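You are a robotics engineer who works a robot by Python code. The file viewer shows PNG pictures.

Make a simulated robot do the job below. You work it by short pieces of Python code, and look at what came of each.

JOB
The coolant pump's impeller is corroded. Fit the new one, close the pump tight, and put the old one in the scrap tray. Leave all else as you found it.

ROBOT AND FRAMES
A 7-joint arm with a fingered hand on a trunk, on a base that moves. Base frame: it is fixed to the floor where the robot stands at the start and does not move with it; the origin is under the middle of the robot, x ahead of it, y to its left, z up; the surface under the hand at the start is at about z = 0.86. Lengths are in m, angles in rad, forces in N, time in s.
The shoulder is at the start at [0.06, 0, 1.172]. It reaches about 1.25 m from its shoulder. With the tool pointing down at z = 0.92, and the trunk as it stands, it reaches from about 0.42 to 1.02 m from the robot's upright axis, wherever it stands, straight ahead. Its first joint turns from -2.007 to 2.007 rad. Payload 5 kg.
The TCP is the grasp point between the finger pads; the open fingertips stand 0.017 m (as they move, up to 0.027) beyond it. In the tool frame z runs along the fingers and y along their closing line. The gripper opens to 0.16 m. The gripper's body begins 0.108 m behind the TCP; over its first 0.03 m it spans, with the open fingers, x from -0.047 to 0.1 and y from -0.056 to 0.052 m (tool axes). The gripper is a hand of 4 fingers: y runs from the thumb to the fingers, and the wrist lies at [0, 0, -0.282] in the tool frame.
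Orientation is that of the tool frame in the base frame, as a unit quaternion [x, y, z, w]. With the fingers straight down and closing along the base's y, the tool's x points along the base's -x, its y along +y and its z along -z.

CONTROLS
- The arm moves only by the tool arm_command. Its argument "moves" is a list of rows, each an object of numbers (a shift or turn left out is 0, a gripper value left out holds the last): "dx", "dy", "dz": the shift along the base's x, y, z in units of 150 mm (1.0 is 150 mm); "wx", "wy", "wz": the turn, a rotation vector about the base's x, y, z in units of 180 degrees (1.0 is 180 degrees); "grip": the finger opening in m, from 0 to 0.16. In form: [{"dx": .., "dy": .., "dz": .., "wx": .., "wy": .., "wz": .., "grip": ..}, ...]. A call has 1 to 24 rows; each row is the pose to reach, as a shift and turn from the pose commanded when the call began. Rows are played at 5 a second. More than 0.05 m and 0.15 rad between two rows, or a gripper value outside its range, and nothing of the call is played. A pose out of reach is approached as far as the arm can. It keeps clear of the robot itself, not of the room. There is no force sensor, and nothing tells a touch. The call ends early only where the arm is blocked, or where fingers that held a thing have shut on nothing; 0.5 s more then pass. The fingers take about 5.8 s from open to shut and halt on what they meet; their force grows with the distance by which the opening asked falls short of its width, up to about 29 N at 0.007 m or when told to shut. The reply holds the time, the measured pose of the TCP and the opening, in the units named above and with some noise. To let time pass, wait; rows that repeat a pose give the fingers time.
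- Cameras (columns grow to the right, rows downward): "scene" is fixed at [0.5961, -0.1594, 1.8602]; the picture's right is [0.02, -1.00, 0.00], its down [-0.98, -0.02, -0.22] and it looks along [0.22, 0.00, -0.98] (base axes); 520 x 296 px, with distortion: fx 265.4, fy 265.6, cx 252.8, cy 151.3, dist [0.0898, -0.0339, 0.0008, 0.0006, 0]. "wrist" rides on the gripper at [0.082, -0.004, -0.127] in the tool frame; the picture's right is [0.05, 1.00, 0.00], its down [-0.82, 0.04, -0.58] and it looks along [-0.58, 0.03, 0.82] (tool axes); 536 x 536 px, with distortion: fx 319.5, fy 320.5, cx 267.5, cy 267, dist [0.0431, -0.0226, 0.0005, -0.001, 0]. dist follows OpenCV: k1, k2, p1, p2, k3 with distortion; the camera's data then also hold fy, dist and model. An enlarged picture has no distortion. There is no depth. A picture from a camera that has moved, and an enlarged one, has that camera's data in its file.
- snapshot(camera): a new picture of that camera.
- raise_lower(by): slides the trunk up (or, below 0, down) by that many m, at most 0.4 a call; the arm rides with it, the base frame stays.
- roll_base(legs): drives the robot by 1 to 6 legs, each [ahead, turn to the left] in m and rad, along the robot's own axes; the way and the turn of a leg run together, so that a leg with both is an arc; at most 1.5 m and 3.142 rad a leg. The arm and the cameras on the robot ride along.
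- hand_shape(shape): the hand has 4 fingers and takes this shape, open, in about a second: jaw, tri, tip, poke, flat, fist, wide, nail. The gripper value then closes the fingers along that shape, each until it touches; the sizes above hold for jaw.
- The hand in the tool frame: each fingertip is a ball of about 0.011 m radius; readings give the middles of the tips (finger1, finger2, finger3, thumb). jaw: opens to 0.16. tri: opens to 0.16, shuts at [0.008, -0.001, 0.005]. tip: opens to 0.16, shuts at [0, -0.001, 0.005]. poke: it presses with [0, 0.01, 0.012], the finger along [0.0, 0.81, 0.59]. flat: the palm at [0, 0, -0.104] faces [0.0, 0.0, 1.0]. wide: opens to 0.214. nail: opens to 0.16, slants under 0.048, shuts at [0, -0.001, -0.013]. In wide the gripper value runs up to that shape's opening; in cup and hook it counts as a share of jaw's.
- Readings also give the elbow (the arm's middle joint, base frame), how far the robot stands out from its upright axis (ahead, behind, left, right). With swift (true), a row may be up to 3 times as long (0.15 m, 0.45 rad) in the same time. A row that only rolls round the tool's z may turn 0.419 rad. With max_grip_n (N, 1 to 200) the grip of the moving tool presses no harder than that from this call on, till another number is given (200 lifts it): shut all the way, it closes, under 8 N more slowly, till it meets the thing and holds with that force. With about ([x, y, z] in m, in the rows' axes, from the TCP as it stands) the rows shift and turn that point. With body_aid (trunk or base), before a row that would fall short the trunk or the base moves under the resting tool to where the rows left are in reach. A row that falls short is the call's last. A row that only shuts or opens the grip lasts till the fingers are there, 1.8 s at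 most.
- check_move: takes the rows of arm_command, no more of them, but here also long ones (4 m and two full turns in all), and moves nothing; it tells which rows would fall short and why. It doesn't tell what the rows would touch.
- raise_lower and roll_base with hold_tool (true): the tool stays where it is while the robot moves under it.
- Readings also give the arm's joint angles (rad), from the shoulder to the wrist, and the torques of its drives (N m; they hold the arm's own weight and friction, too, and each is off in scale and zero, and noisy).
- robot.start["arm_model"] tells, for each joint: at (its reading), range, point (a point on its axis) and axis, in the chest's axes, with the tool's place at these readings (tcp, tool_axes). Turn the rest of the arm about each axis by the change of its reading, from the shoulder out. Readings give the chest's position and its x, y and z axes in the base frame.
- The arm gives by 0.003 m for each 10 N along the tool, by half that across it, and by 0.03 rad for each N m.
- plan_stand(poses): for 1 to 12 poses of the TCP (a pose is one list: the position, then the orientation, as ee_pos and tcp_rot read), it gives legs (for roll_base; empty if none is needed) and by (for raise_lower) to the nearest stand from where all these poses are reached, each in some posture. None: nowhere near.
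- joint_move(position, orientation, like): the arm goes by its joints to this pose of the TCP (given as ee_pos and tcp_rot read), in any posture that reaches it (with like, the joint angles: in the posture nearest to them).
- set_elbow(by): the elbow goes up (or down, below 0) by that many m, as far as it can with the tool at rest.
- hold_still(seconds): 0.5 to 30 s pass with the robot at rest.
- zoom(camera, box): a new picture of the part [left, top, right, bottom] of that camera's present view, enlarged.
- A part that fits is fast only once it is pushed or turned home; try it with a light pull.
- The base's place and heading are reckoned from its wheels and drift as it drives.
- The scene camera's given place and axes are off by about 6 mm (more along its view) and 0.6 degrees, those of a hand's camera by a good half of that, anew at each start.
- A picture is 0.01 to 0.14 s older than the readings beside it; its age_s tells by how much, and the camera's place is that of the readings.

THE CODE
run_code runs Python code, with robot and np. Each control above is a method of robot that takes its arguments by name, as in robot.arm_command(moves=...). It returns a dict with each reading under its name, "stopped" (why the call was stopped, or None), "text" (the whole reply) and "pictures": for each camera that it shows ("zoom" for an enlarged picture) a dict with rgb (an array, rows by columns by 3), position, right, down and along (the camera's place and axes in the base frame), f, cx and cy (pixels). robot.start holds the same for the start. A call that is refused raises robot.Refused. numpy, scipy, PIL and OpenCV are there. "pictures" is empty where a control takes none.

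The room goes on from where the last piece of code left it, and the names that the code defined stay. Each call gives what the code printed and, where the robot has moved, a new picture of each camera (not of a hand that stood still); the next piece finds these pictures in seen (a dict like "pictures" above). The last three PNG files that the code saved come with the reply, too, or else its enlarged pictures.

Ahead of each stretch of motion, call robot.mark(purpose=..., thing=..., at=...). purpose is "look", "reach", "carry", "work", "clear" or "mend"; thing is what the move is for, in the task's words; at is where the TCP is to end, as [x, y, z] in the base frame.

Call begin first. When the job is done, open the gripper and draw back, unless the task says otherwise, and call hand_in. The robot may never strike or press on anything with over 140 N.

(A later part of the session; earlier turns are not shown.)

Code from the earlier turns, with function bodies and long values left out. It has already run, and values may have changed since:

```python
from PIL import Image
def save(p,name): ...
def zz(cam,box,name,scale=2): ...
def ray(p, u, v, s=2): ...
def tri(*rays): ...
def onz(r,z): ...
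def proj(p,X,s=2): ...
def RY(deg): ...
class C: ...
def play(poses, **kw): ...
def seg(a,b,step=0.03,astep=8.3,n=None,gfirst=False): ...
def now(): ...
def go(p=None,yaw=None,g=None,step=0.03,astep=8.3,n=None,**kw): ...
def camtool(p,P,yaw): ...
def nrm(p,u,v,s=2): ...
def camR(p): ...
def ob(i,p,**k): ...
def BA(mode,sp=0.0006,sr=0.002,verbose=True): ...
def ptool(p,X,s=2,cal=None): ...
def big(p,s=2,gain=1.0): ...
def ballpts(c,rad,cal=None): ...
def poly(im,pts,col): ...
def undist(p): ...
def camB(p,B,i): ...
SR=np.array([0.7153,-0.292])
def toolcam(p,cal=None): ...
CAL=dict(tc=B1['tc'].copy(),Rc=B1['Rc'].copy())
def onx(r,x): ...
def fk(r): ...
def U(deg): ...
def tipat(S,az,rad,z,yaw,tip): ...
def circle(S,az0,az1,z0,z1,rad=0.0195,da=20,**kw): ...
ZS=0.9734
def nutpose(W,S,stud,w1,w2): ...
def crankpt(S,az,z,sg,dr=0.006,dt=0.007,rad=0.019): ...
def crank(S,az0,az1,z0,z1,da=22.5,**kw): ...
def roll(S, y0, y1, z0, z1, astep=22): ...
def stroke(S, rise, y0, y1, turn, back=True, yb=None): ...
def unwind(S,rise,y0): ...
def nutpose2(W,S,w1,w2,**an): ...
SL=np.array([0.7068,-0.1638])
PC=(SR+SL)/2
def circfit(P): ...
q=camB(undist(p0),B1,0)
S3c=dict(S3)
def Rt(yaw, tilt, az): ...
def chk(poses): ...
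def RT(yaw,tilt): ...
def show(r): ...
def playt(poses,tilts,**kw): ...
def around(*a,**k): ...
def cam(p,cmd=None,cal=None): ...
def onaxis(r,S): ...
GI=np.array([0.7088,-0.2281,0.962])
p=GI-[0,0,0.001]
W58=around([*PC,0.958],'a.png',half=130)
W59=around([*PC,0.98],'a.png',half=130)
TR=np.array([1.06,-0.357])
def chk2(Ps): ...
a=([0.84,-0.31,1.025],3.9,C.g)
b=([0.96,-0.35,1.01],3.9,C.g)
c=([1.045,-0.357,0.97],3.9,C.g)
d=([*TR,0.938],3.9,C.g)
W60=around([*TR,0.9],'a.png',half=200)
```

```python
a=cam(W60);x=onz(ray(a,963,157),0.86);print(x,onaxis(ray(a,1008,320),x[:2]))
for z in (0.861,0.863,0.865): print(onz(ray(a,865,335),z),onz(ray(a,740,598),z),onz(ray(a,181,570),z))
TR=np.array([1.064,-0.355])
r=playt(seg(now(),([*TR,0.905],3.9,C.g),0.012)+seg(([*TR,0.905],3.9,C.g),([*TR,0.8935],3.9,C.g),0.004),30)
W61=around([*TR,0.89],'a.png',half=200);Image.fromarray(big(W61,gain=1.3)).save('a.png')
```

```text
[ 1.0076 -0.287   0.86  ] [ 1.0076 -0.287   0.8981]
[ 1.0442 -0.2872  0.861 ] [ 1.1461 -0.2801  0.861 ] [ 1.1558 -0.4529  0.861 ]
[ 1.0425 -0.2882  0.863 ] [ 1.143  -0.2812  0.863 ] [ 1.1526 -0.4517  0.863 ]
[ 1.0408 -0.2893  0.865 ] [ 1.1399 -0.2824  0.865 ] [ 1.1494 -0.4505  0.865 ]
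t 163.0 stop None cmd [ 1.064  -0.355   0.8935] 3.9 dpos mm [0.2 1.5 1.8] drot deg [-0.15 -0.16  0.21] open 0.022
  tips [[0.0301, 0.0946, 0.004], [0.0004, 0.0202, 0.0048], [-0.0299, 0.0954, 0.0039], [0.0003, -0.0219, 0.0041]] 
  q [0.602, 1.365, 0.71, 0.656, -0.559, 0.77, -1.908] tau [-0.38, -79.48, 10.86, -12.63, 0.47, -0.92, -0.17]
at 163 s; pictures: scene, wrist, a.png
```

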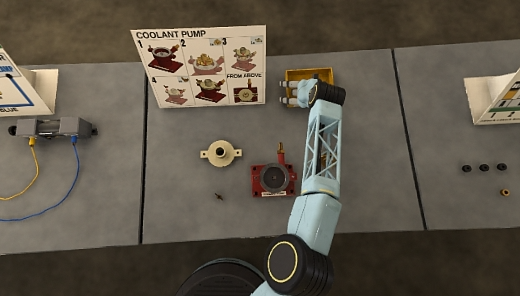

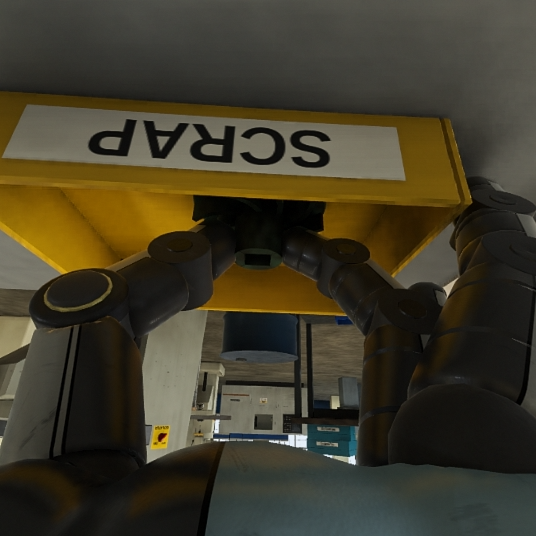

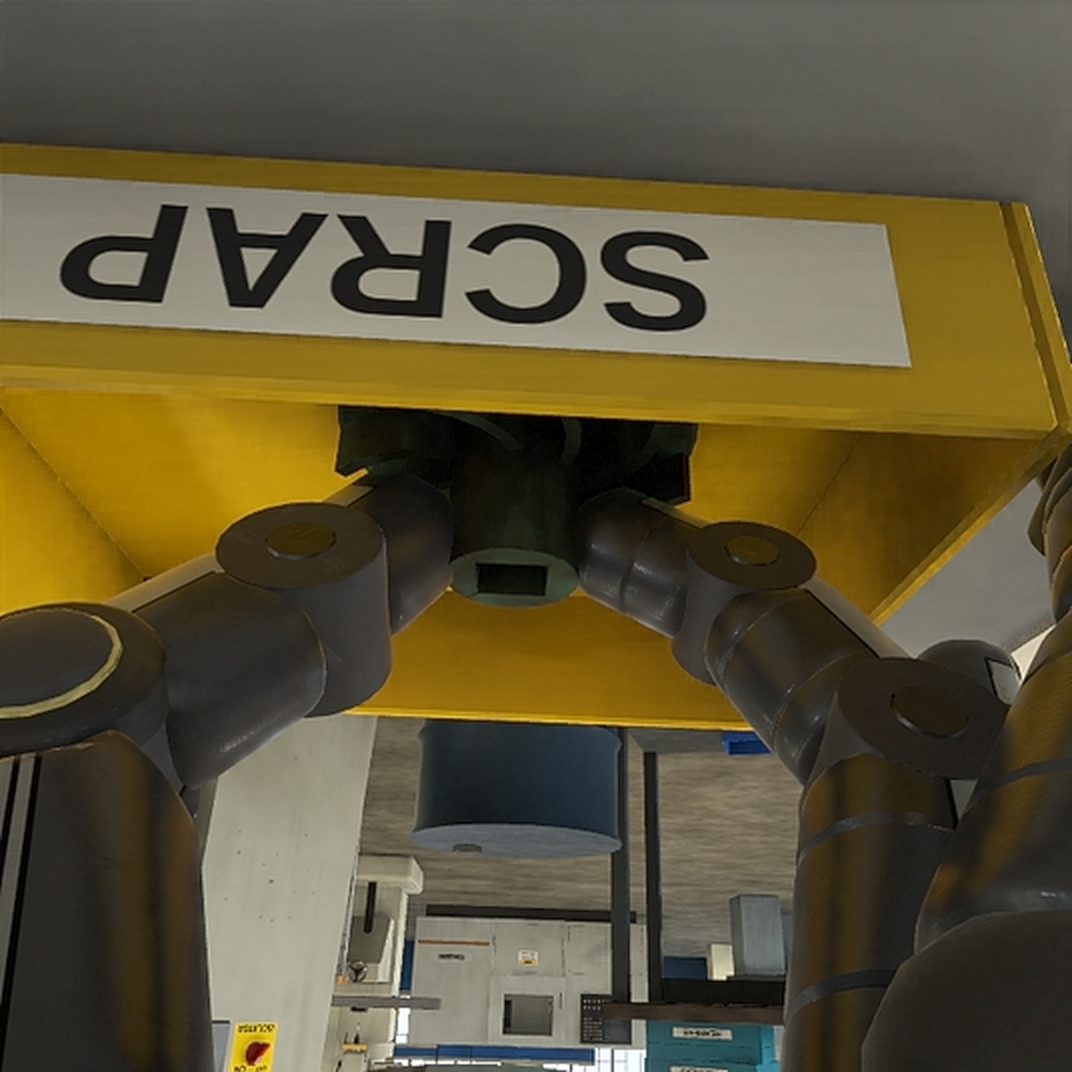

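```python
robot.mark(purpose='clear',thing='old impeller',at=[TR[0]-0.01,TR[1],0.95])
p=C.p.copy();g=0.036
r=playt([(p,3.9,g),(p+[0,0,0.004],3.9,g),(p+[-0.002,0,0.025],3.9,g),(p+[-0.01,0,0.055],3.9,g)],30)
IM=np.array([0.7958,-0.4397])
robot.mark(purpose='reach',thing='new impeller',at=[*IM,0.891])
a=([0.98,-0.39,0.975],1,g);b=([0.82,-0.437,0.965],-6,g);c=([*IM,0.925],-6,g)
rows=seg(now(),a,0.035)+seg(a,b,0.035)+seg(b,c,0.02)
r=playt(rows,[float(np.clip(30-30*k/(len(rows)-3),0,30)) for k in range(len(rows))])
W62=around([*IM,0.88],'a.png',half=70)
S6=zz('scene',[265,58,355,118],'b.png')
```

```text
t 165.9 stop None cmd [ 1.054  -0.355   0.9485] 3.9 dpos mm [-0.2  3.   2.9] drot deg [-0.12 -0.16  0.1 ] open 0.0368
  tips [[0.0301, 0.125, -0.0148], [0.0003, 0.0298, 0.0072], [-0.0299, 0.1253, -0.015], [0.0, -0.0303, 0.0037]] 
  q [0.637, 1.276, 0.735, 0.74, -0.579, 0.794, -1.868] tau [-0.07, -77.15, 11.39, -12.33, 0.33, -0.77, -0.08]
t 168.7 stop None cmd [ 0.7958 -0.4397  0.925 ] -6.0 dpos mm [-0.4  1.1  3. ] drot deg [-0.01 -0.11  0.27] open 0.0368
  tips [[0.0301, 0.125, -0.0148], [0.0003, 0.0298, 0.0072], [-0.0299, 0.1253, -0.015], [0.0, -0.0303, 0.0037]] 
  q [0.827, 1.059, 0.583, 1.133, -0.567, 1.101, -1.703] tau [0.23, -70.95, 10.47, -12.34, 0.26, 0.19, -0.22]
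at 169 s; pictures: scene, wrist, a.png, b.png
```

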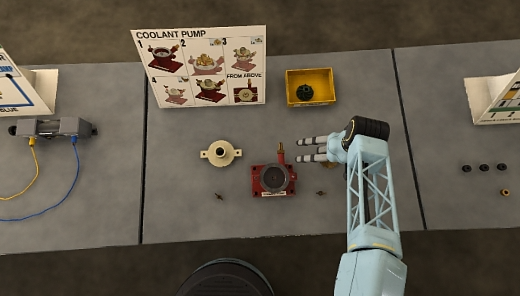

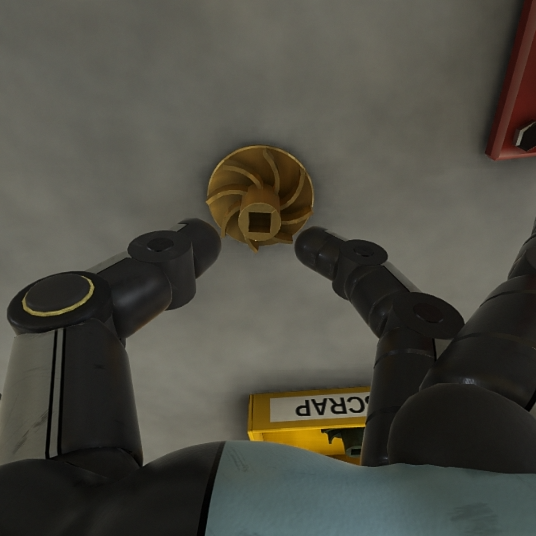

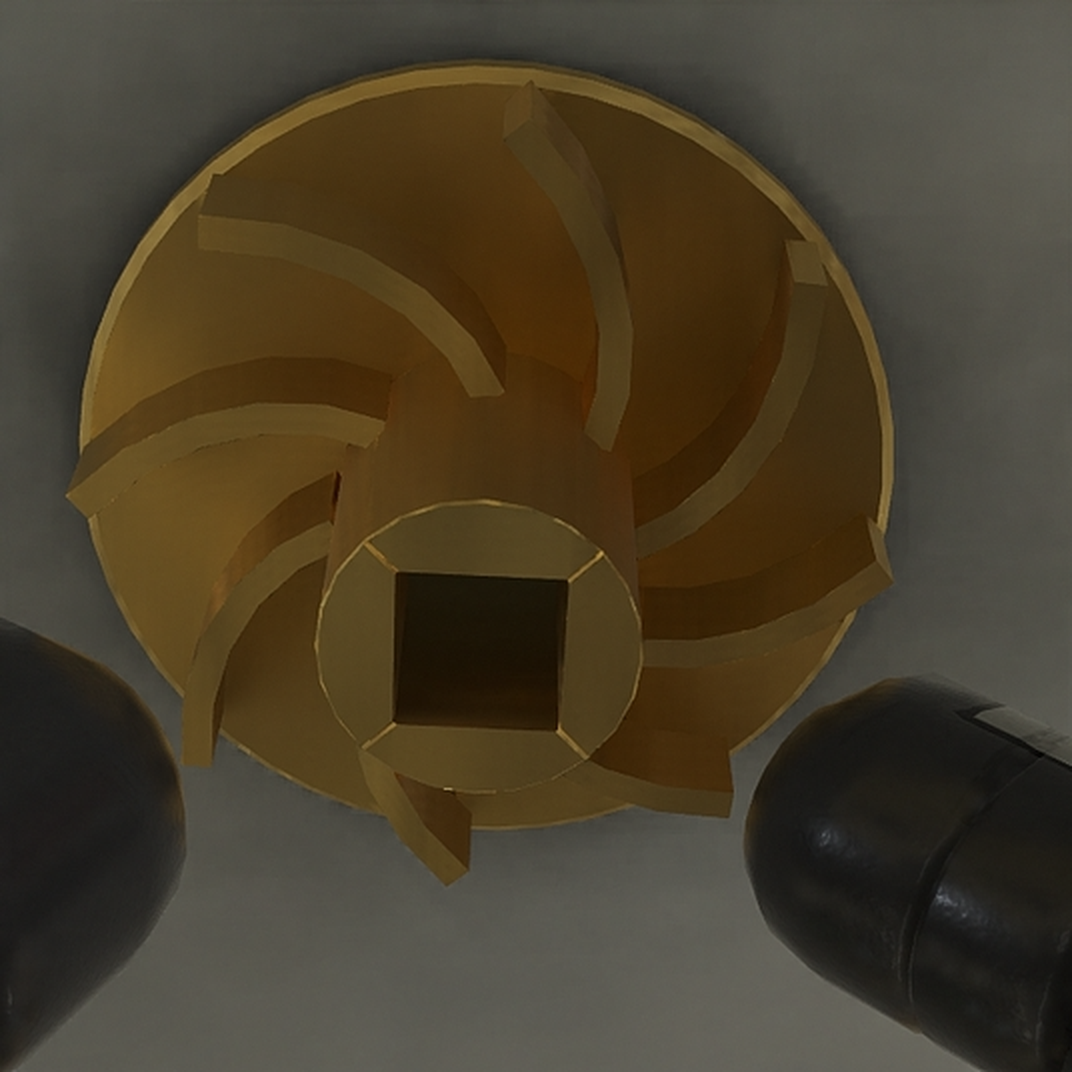

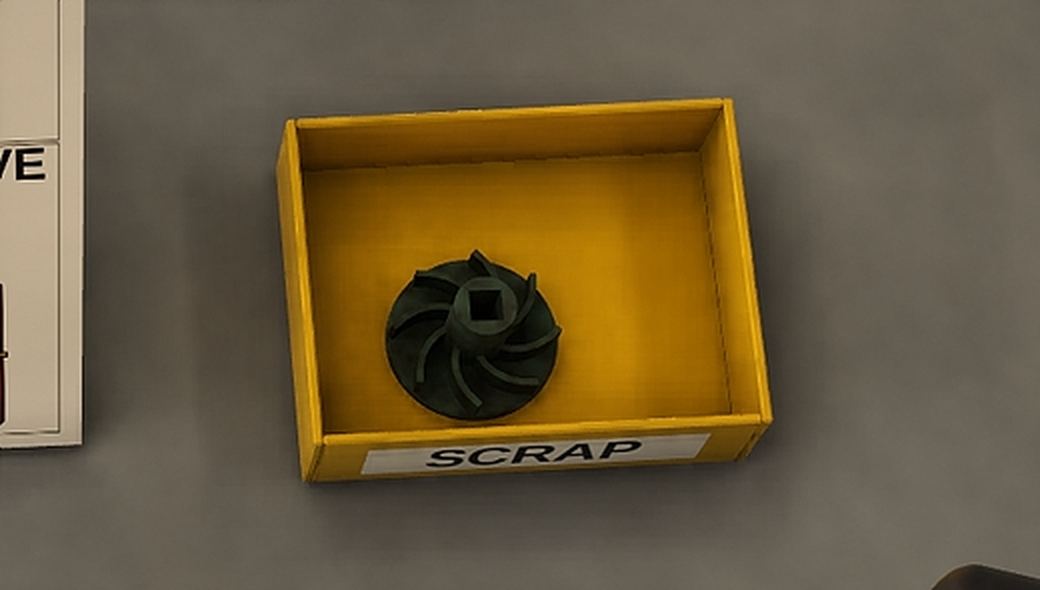

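```python
a=cam(W62);cs=[(396,572),(569,580),(559,730),(394,723)]
for z in (0.889,0.891,0.893):
    P=np.array([onz(ray(a,*q_),z) for q_ in cs]);print(z,P.mean(0),np.linalg.norm(P-np.roll(P,1,0),axis=1),np.degrees(np.arctan2(*(P[1]-P[0]+P[2]-P[3])[1::-1]))-90,np.degrees(np.arctan2(*(P[3]-P[0]+P[2]-P[1])[1::-1])))
    print('  disc',circfit([onz(ray(a,*q_),z-0.031) for q_ in [(80,420),(485,66),(895,470),(510,830)]]))
P=np.array([onz(ray(a,*q_),0.8915) for q_ in cs]).mean(0)
GN=(P[:2]+IM)/2+[0,0.0005];print(GN)
r=go([*GN,0.8915],-6.2,0.032,step=0.009)
W63=around([*IM,0.88],'a.png',half=90)
```

```text
0.889 [ 0.7977 -0.4393  0.889 ] [0.0128 0.0129 0.0128 0.0128] -6.057810077277949 -6.095393578527732
  disc (array([ 0.7978, -0.4392]), np.float64(0.03500572657549347))
0.891 [ 0.7966 -0.4392  0.891 ] [0.0127 0.0127 0.0126 0.0126] -6.057810077278475 -6.095393578527632
  disc (array([ 0.7969, -0.4391]), np.float64(0.03465105674450321))
0.893 [ 0.7956 -0.4391  0.893 ] [0.0125 0.0126 0.0125 0.0125] -6.0578100772782335 -6.09539357852763
  disc (array([ 0.796, -0.439]), np.float64(0.03429638691351992))
[ 0.7961 -0.4389]
t 170.0 stop None cmd [ 0.7961 -0.4389  0.8915] -6.2 dpos mm [-1.5 -1.2  2.6] drot deg [ 0.11 -0.01 -0.22] open 0.031
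  tips [[0.0302, 0.1235, -0.0128], [0.0004, 0.0262, 0.0065], [-0.0299, 0.1253, -0.015], [-0.0003, -0.0289, 0.0038]] 
  q [0.82, 1.094, 0.564, 1.136, -0.574, 1.061, -1.691] tau [0.37, -71.54, 9.39, -12.05, 0.16, -0.02, -0.28]
at 170 s; pictures: scene, wrist, a.png
```

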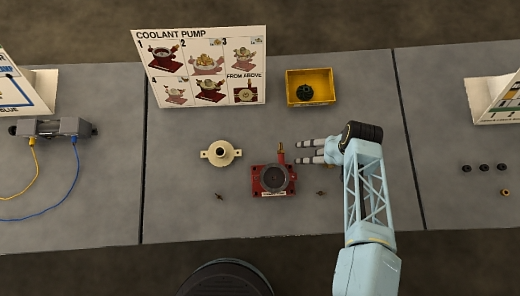

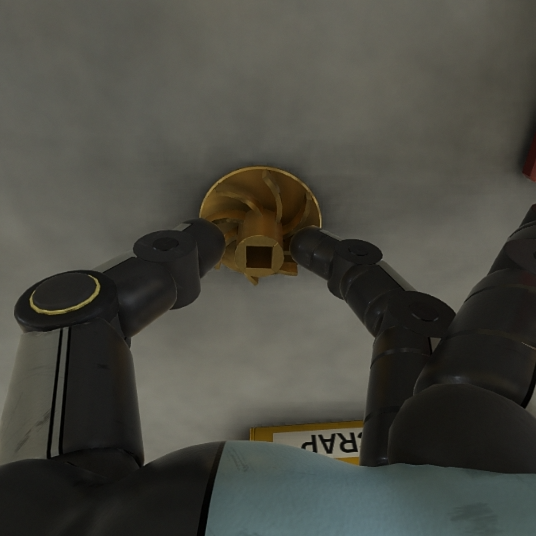

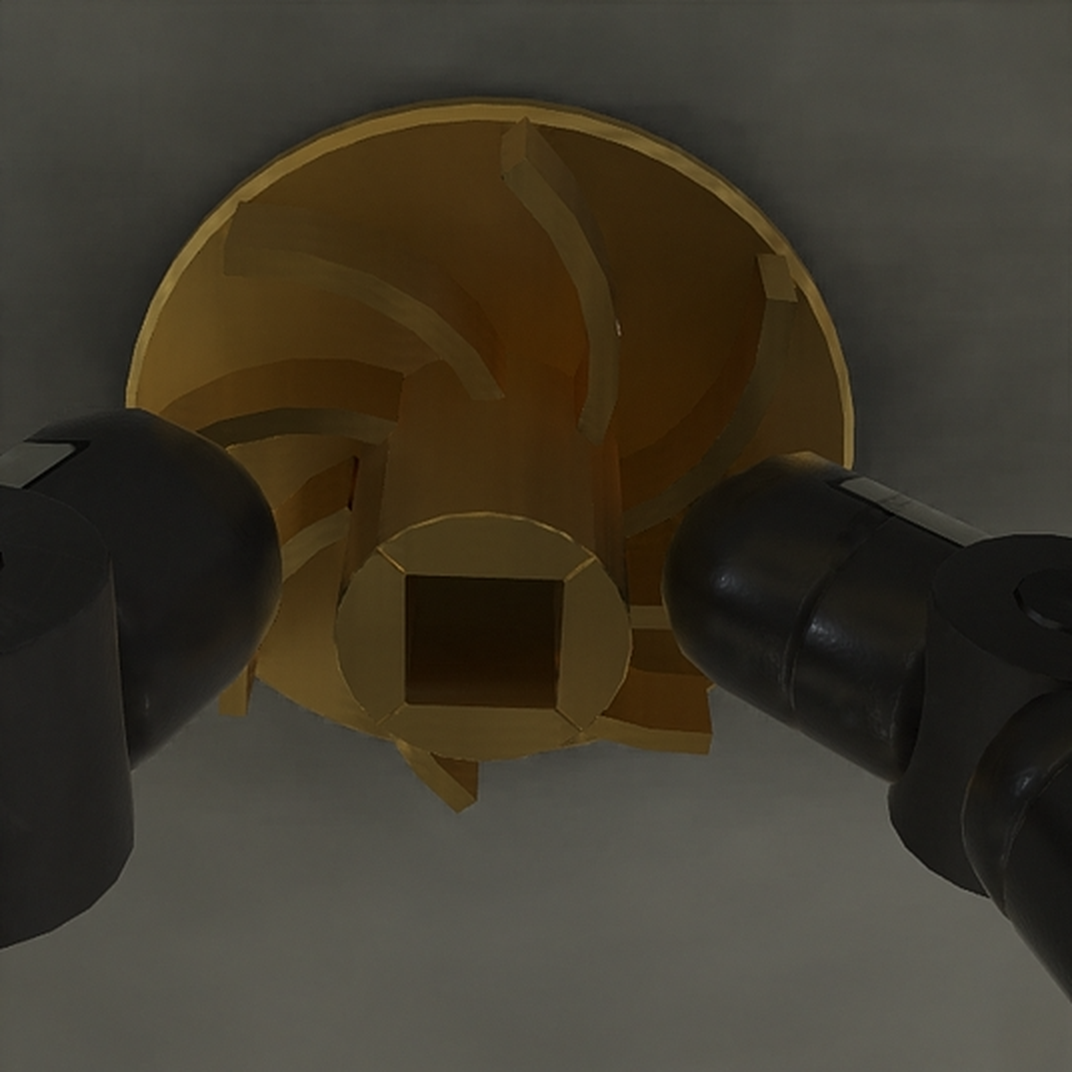

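```python
t=toolcam(W63);cs=[(405,574),(565,581),(556,710),(405,704)]
for z in (-0.002,0,0.002,0.004):
    P=np.array([onz(ray(t,*q_),z) for q_ in cs]);print(z,P.mean(0),np.linalg.norm(P-np.roll(P,1,0),axis=1).mean(),'hub',circfit([onz(ray(t,*q_),z) for q_ in [(334,630),(480,512),(632,645),(480,760)]]),'disc',circfit([onz(ray(t,*q_),z+0.031) for q_ in [(126,400),(490,102),(855,440)]]))
t=toolcam(W62)
for z in (0.034,0.036): print(z,'hub',circfit([onz(ray(t,*q_),z) for q_ in [(315,645),(480,499),(643,655),(478,793)]]),'disc',circfit([onz(ray(t,*q_),z+0.031) for q_ in [(80,420),(485,66),(895,470),(510,830)]]))
```

```text
-0.002 [-0.0005  0.0011 -0.002 ] 0.01260815817201412 hub (array([-0.0003,  0.0011]), np.float64(0.012050591735214316)) disc (array([-0.0008,  0.0011]), np.float64(0.034194342437708546))
0 [-0.0019  0.0011  0.    ] 0.012804548530634398 hub (array([-0.0017,  0.0011]), np.float64(0.012238297187523641)) disc (array([-0.0019,  0.0011]), np.float64(0.034623383430561205))
0.002 [-0.0032  0.0011  0.002 ] 0.013000938889254677 hub (array([-0.003 ,  0.0011]), np.float64(0.01242600263983295)) disc (array([-0.003 ,  0.0011]), np.float64(0.03505242442341386))
0.004 [-0.0046  0.0011  0.004 ] 0.013197329247874943 hub (array([-0.0043,  0.0011]), np.float64(0.01261370809214228)) disc (array([-0.0041,  0.0011]), np.float64(0.035481465416266546))
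0.034 hub (array([-0.0007,  0.0006]), np.float64(0.01230875519550093)) disc (array([-0.001 ,  0.0007]), np.float64(0.03465105674450864))
0.036 hub (array([-0.0017,  0.0006]), np.float64(0.012458497696924338)) disc (array([-0.0019,  0.0007]), np.float64(0.03500572657550463))
at 170 s; pictures: none, as the robot has not moved
```

```python
p=C.p+[0.002,0.0012,-0.0015]
r=play([(p,-6.1,0.032),(p,-6.1,0.012)],max_grip_n=22)
W64=around([*IM,0.88],'a.png',half=90)
robot.mark(purpose='carry',thing='new impeller',at=[*PC,0.962])
a=(p+[0,0,0.012],-6.1,C.g);b=([0.79,-0.43,0.99],-5,C.g);c=([0.765,-0.365,1.035],-2,C.g);d=([0.715,-0.24,1.035],3.8,C.g);e=([*PC,1.012],3.8,C.g)
r=play(seg(now(),a,0.006)+seg(a,b,0.03)+seg(b,c,0.03)+seg(c,d,0.03)+seg(d,e,0.012))
W65=around([*PC,0.99],'b.png',half=125)
```

```text
t 172.0 stop None cmd [ 0.7981 -0.4377  0.89  ] -6.1 dpos mm [-1.3 -0.9  2.2] drot deg [ 0.    0.   -0.21] open 0.0195
  tips [[0.0298, 0.1084, -0.0011], [-0.0001, 0.0199, 0.0058], [-0.0303, 0.1005, 0.0019], [-0.0002, -0.0222, 0.0043]] 
  q [0.815, 1.096, 0.562, 1.133, -0.576, 1.061, -1.688] tau [-2.68, -67.54, 10.31, -9.62, 0.5, 0.01, -0.21]
t 175.6 stop None cmd [ 0.711  -0.2279  1.012 ] 3.8 dpos mm [-0.3 -0.1  2. ] drot deg [ 0.11  0.23 -0.02] open 0.0192
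  tips [[0.0299, 0.0951, 0.0037], [-0.0001, 0.0199, 0.0058], [-0.0298, 0.095, 0.0052], [-0.0002, -0.0222, 0.0043]] 
  q [0.826, 0.695, 0.695, 1.695, -0.524, 0.953, -1.569] tau [1.06, -54.99, 11.3, -12.97, 0.25, 0.03, -0.22]
at 176 s; pictures: scene, wrist, a.png, b.png
```

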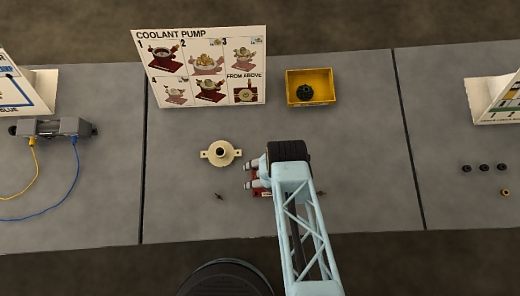

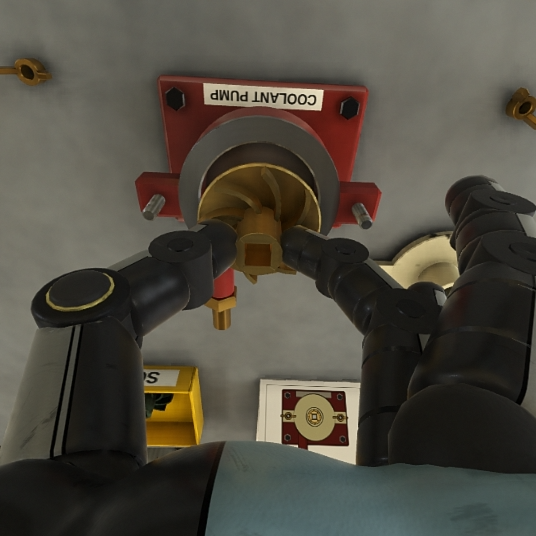

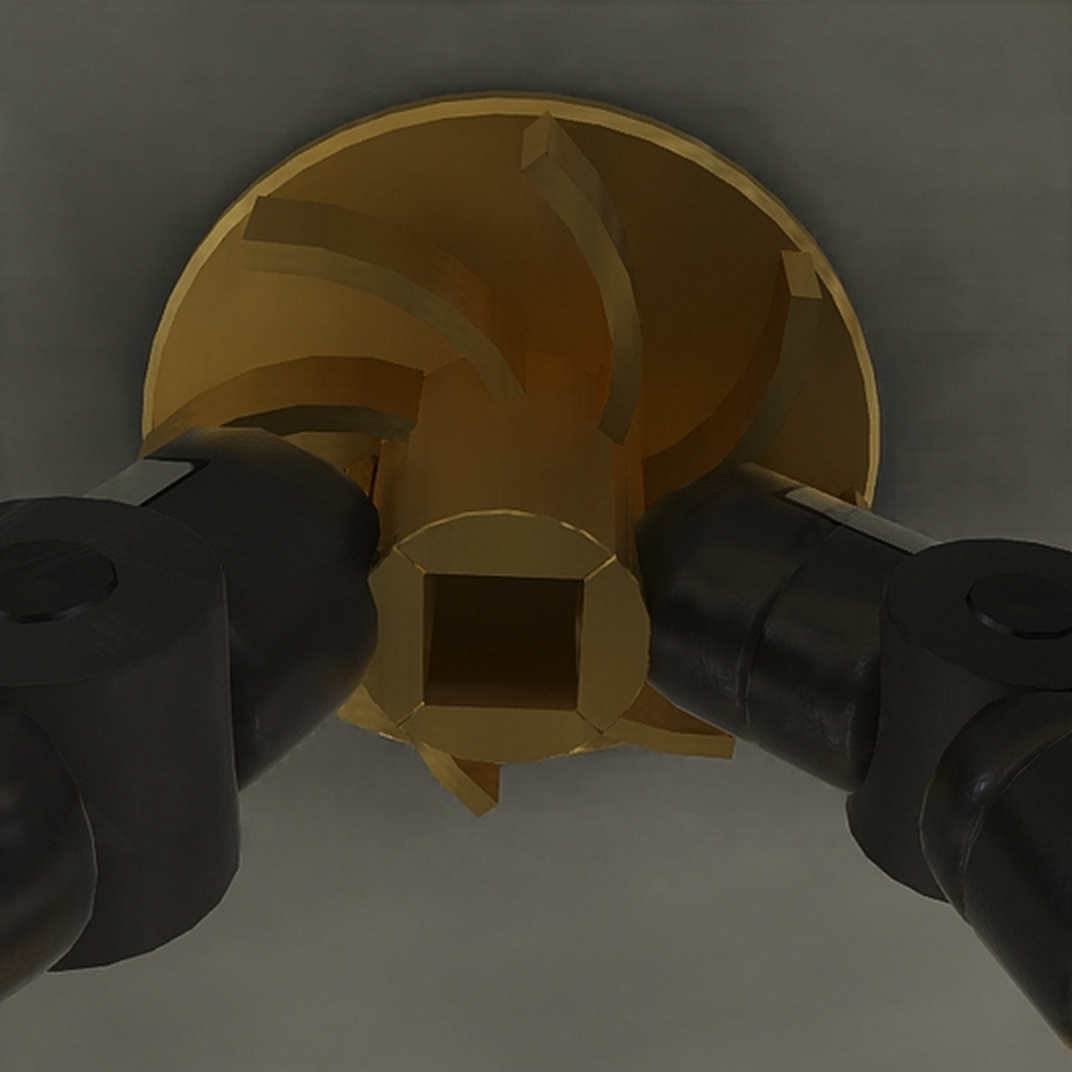

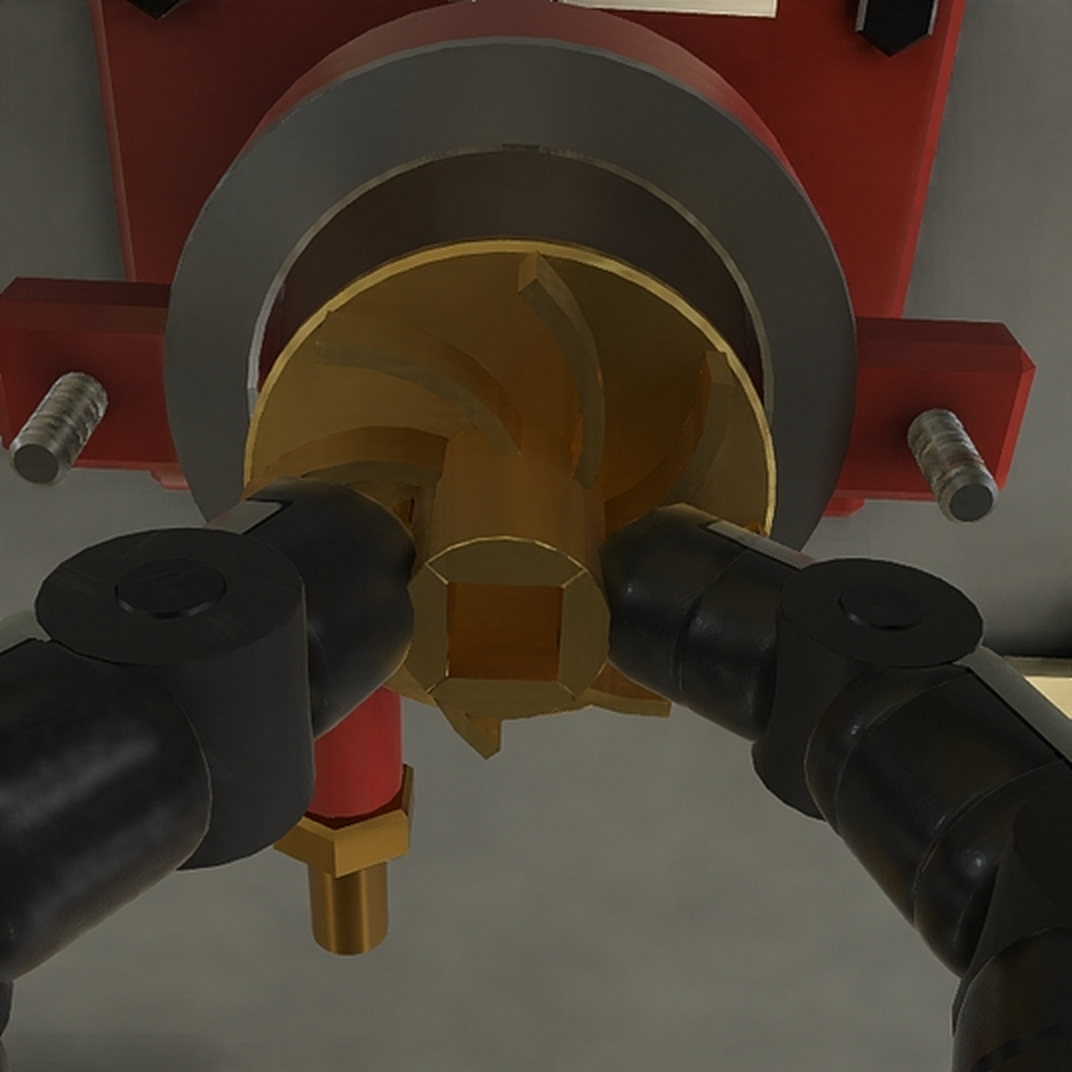

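```python
def studs_tool(W,uR,uL,D=0.1284):
    t=toolcam(W);a=onz(ray(t,*uR),0.03);b=onz(ray(t,*uL),0.03);k=D/np.linalg.norm(a-b)
    a=CAL['tc']+(a-CAL['tc'])*k;b=CAL['tc']+(b-CAL['tc'])*k
    print('pair mid (tool)',(a+b)/2,'angle',np.degrees(np.arctan2(*(b-a)[1::-1])))
    return (a+b)/2
studs_tool(W65,(35,465),(971,502));print('expected z',C.p[2]-ZS)
t=toolcam(W65);cs=[(447,582),(564,587),(557,682),(446,677)]
for z in (-0.003,-0.001,0.001):
    P=np.array([onz(ray(t,*q_),z) for q_ in cs]);print(z,P.mean(0),np.linalg.norm(P-np.roll(P,1,0),axis=1).mean(),np.degrees(np.arctan2(*(P[1]-P[0]+P[2]-P[3])[1::-1])),'disc',circfit([onz(ray(t,*q_),z+0.031) for q_ in [(245,470),(510,240),(776,490)]]))
t=toolcam(W64);cs=[(425,573),(584,579),(576,711),(424,704)]
for z in (-0.003,-0.001,0.001):
    P=np.array([onz(ray(t,*q_),z) for q_ in cs]);print(z,P.mean(0),np.linalg.norm(P-np.roll(P,1,0),axis=1).mean(),np.degrees(np.arctan2(*(P[1]-P[0]+P[2]-P[3])[1::-1])),'disc',circfit([onz(ray(t,*q_),z+0.031) for q_ in [(143,410),(510,97),(881,440)]]))
```

```text
pair mid (tool) [-0.0021 -0.0002  0.0394] angle 89.74089968926559
expected z 0.03859999999999997
-0.003 [ 0.0014  0.0003 -0.003 ] 0.0126105835800276 90.22880691784297 disc (array([0.0009, 0.0005]), np.float64(0.03409293966757008))
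-0.001 [ 0.0001  0.0003 -0.001 ] 0.012808553552691549 90.22880691784296 disc (array([-0.0002,  0.0005]), np.float64(0.03452340892398695))
0.001 [-0.0012  0.0003  0.001 ] 0.01300652352535549 90.22880691784302 disc (array([-0.0013,  0.0005]), np.float64(0.03495387818040381))
-0.003 [ 0.0013  0.0002 -0.003 ] 0.012516241598143433 90.09889256117744 disc (array([0.0008, 0.0004]), np.float64(0.03421742054854129))
-0.001 [-0.      0.0002 -0.001 ] 0.0127127305228086 90.09889256117741 disc (array([-0.0003,  0.0004]), np.float64(0.03464946154364633))
0.001 [-0.0014  0.0002  0.001 ] 0.012909219447473768 90.0988925611774 disc (array([-0.0013,  0.0003]), np.float64(0.03508150253875136))
at 176 s; pictures: none, as the robot has not moved
```

```python
PI=PC+[0.0014,-0.0006]
r=go([*PI,0.988],4.2,step=0.008)
W66=around([*PC,0.97],'a.png',half=145)
```

```text
t 176.8 stop None cmd [ 0.7124 -0.2285  0.988 ] 4.2 dpos mm [ 2.3 -0.2  0.6] drot deg [ 0.35 -0.1   0.04] open 0.0192
  tips [[0.0299, 0.0951, 0.0037], [-0.0001, 0.0199, 0.0058], [-0.0298, 0.095, 0.0052], [-0.0002, -0.0222, 0.0043]] 
  q [0.812, 0.728, 0.675, 1.698, -0.546, 0.911, -1.562] tau [0.75, -57.25, 10.81, -11.48, 0.15, -0.02, -0.26]
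at 177 s; pictures: scene, wrist, a.png
```

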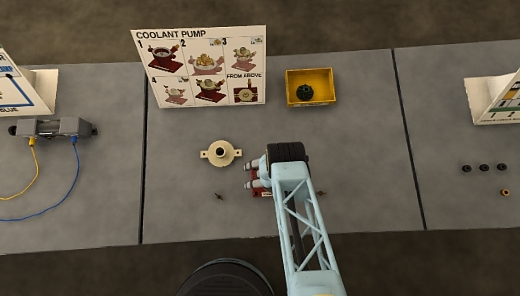

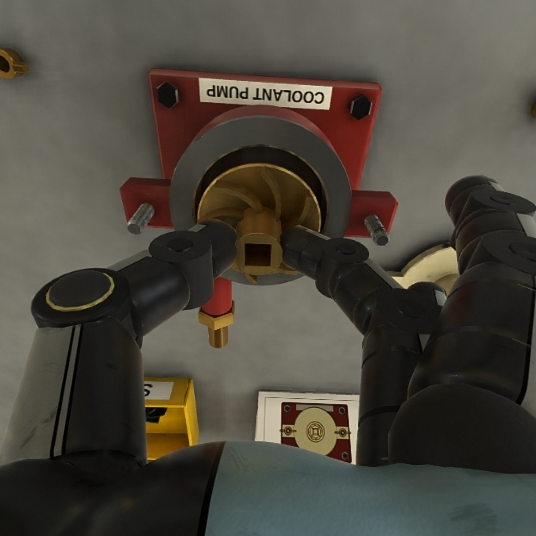

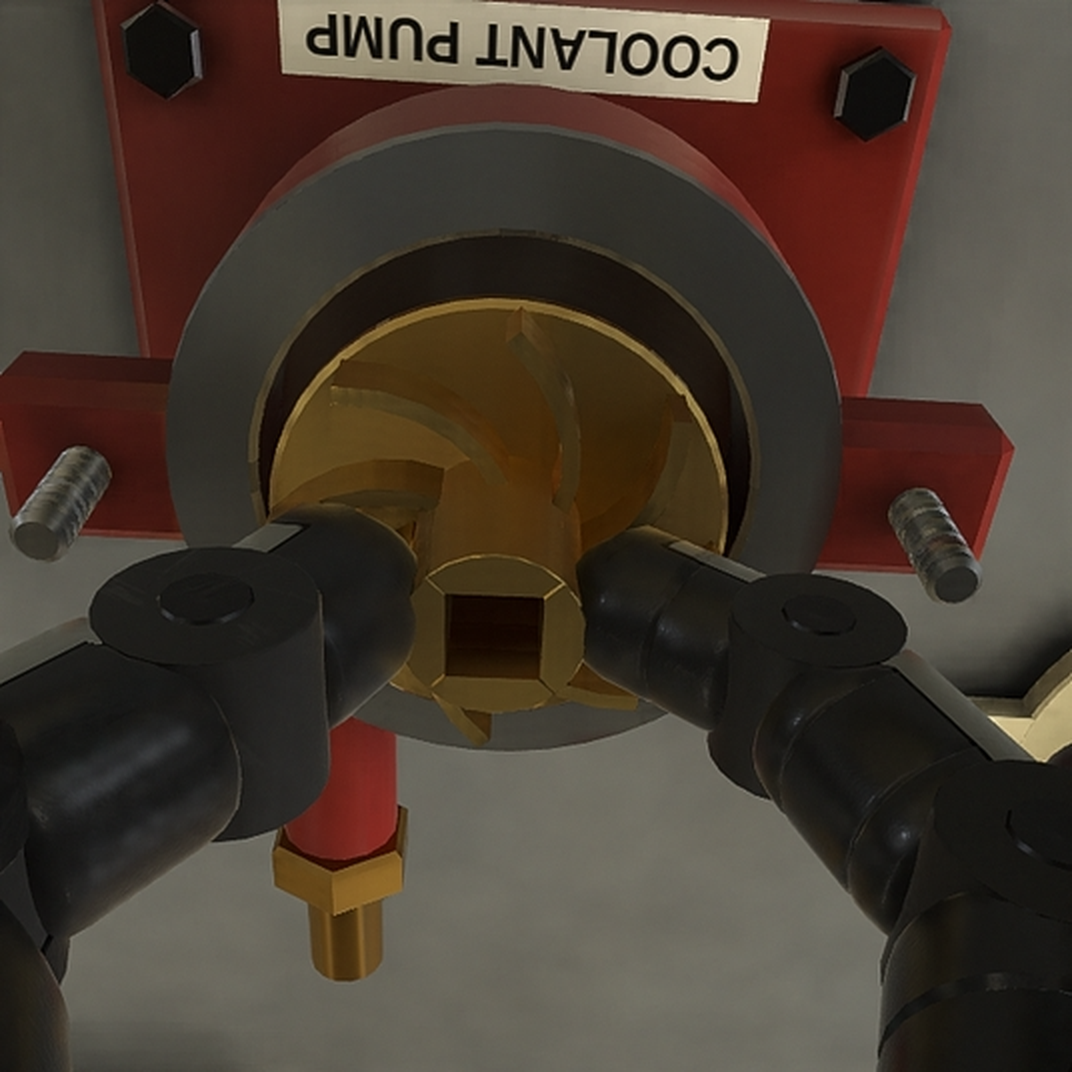

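```python
m=studs_tool(W66,(36,543),(956,584));print('expected z',C.p[2]-ZS)
t=toolcam(W66);print(circfit([onz(ray(t,*q_),m[2]+0.021) for q_ in [(167,430),(505,128),(843,450),(500,750)]]))
d=RY(C.yaw).apply([m[0]+0.0006,m[1]-0.0005,0]);print(d)
if np.linalg.norm(d)<0.002:
    PI=PI+d[:2]*0.8
    r=go([*PI,0.976],step=0.002)
    W67=around([*PC,0.965],'a.png',half=145)
```

```text
pair mid (tool) [0.0024 0.0009 0.0143] angle 90.14801277643816
expected z 0.014599999999999946
(array([0.0033, 0.0012]), np.float64(0.051177779220430805))
[-0.003   0.0002  0.    ]
at 177 s; pictures: none, as the robot has not moved
```

```python
PI=PI+[-0.0028,0.0003]
r=go([*PI,0.986],n=2)
W67=around([*PC,0.97],'a.png',half=145)
```

```text
t 177.5 stop None cmd [ 0.7096 -0.2282  0.986 ] 4.2 dpos mm [-0.   1.4  0.3] drot deg [ 0.35 -0.22  0.16] open 0.0192
  tips [[0.0299, 0.0951, 0.0037], [-0.0001, 0.0199, 0.0058], [-0.0298, 0.095, 0.0052], [-0.0002, -0.0222, 0.0043]] 
  q [0.815, 0.723, 0.675, 1.712, -0.548, 0.902, -1.56] tau [0.33, -56.46, 10.08, -12.33, 0.16, -0.02, -0.24]
at 178 s; pictures: scene, wrist, a.png
```

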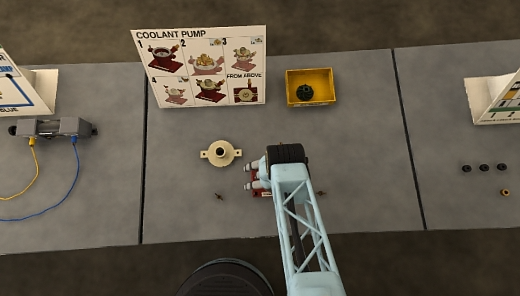

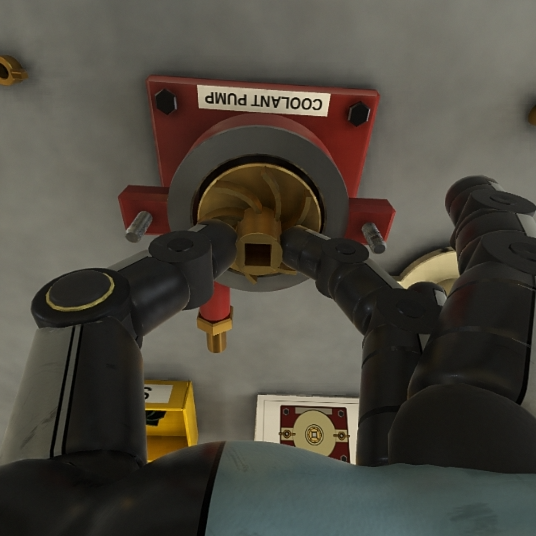

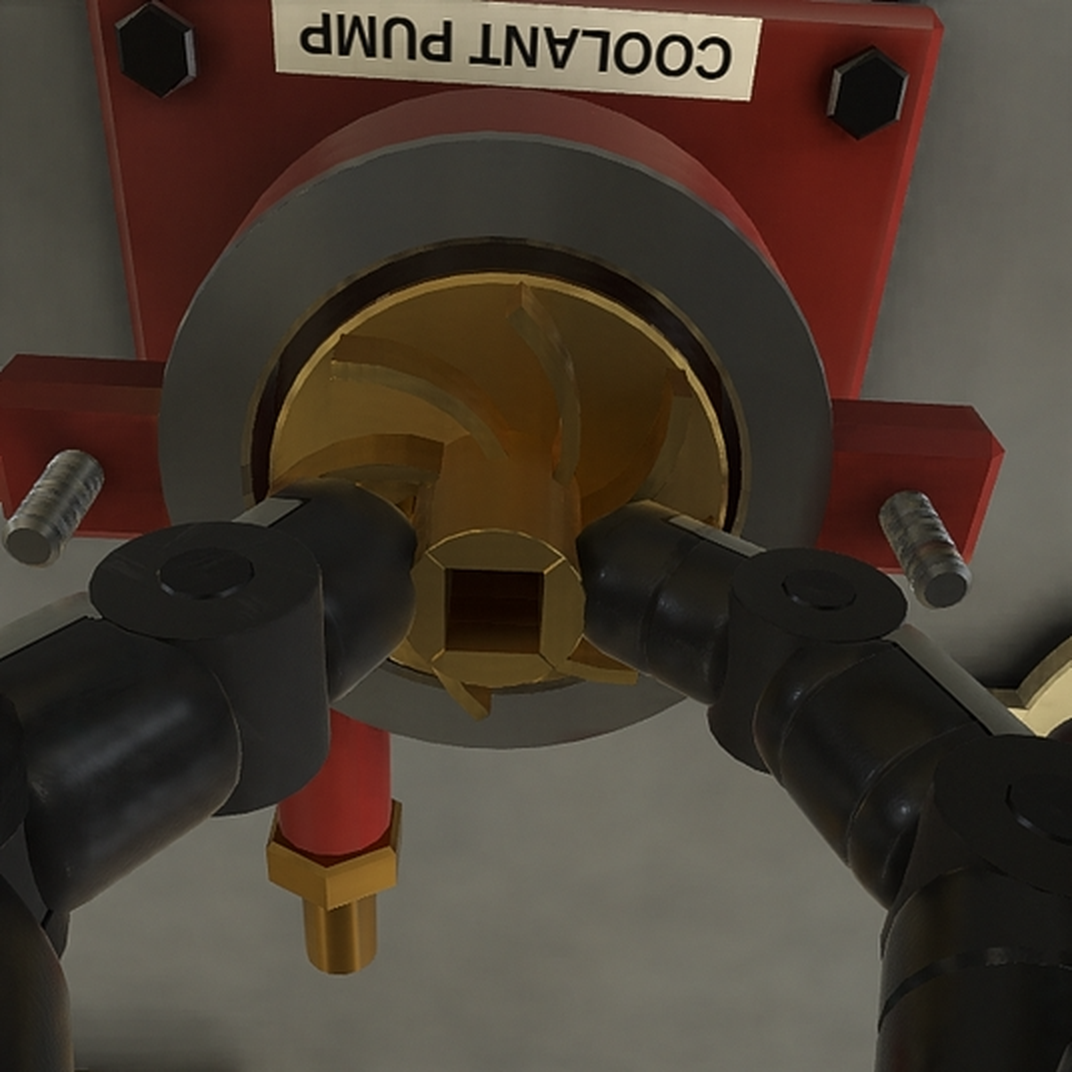

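```python
m=studs_tool(W67,(29,547),(946,590));print('expected z',C.p[2]-ZS)
t=toolcam(W67);print(circfit([onz(ray(t,*q_),m[2]+0.021) for q_ in [(159,430),(497,138),(833,450),(495,748)]]))
PI=np.array([0.7106,-0.2288])
r=go([*PI,0.977],step=0.0018)
W68=around([*PC,0.965],'a.png',half=150)
```

```text
pair mid (tool) [-0.0014 -0.      0.0123] angle 90.35461913394207
expected z 0.012599999999999945
(array([-0.0006, -0.    ]), np.float64(0.05116684998253991))
t 179.1 stop None cmd [ 0.7106 -0.2288  0.977 ] 4.2 dpos mm [0.6 1.9 1.1] drot deg [ 0.35 -0.22  0.16] open 0.0192
  tips [[0.0299, 0.0951, 0.0037], [-0.0001, 0.0199, 0.0058], [-0.0298, 0.095, 0.0052], [-0.0002, -0.0222, 0.0043]] 
  q [0.81, 0.733, 0.667, 1.712, -0.555, 0.892, -1.557] tau [0.22, -57.15, 10.23, -12.2, 0.13, -0.44, -0.09]
at 179 s; pictures: scene, wrist, a.png
```

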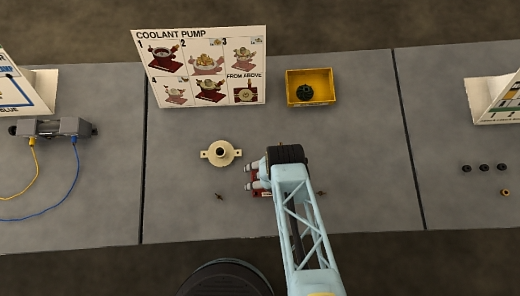

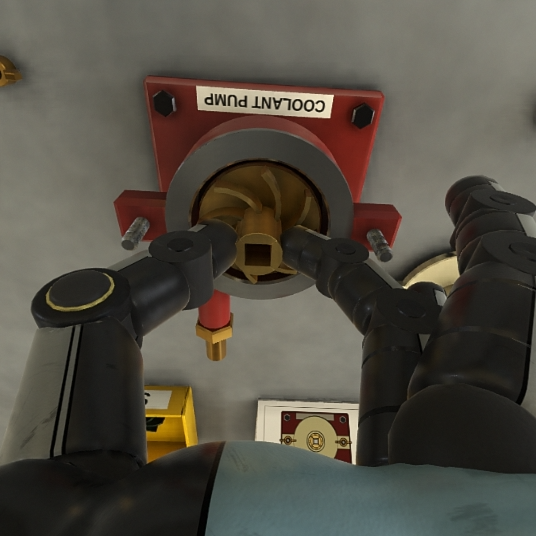

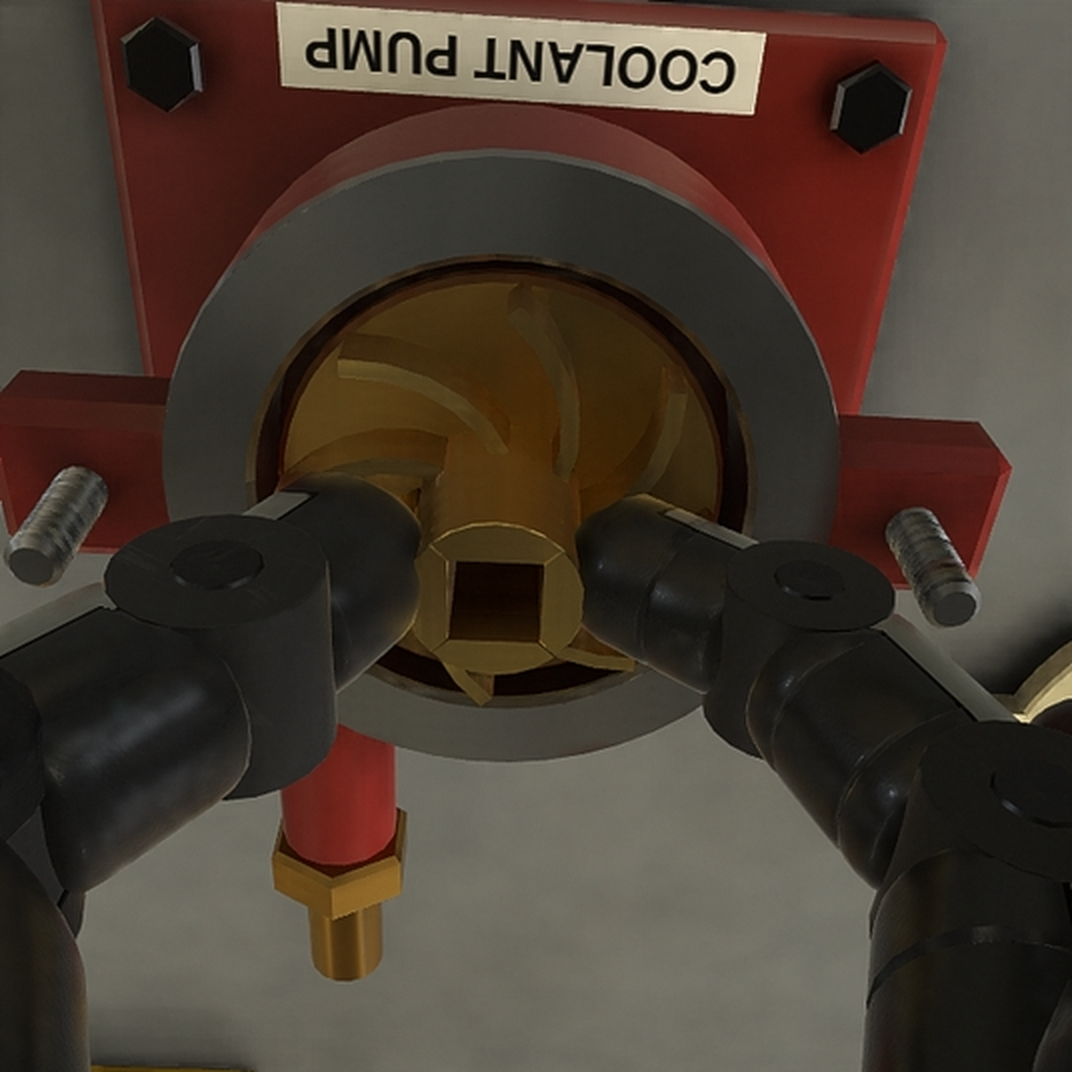

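```python
robot.mark(purpose='work',thing='new impeller: press home on the shaft',at=[*PI,0.959])
r=go([*PI,0.9585],step=0.003)
W69=around([*PC,0.96],'a.png',half=110);Image.fromarray(big(W69,gain=1.4)).save('a.png')
```

```text
t 180.9 stop None cmd [ 0.7106 -0.2288  0.9585] 4.2 dpos mm [1.  1.2 6.5] drot deg [-0.22 -0.12  0.16] open 0.0193
  tips [[0.0299, 0.0951, 0.0037], [-0.0001, 0.0199, 0.0058], [-0.0298, 0.095, 0.0052], [-0.0003, -0.021, 0.0038]] 
  q [0.803, 0.75, 0.661, 1.719, -0.585, 0.874, -1.529] tau [0.72, -45.54, 8.25, -8.14, 0.22, -0.65, -0.2]
at 181 s; pictures: scene, wrist, a.png
```

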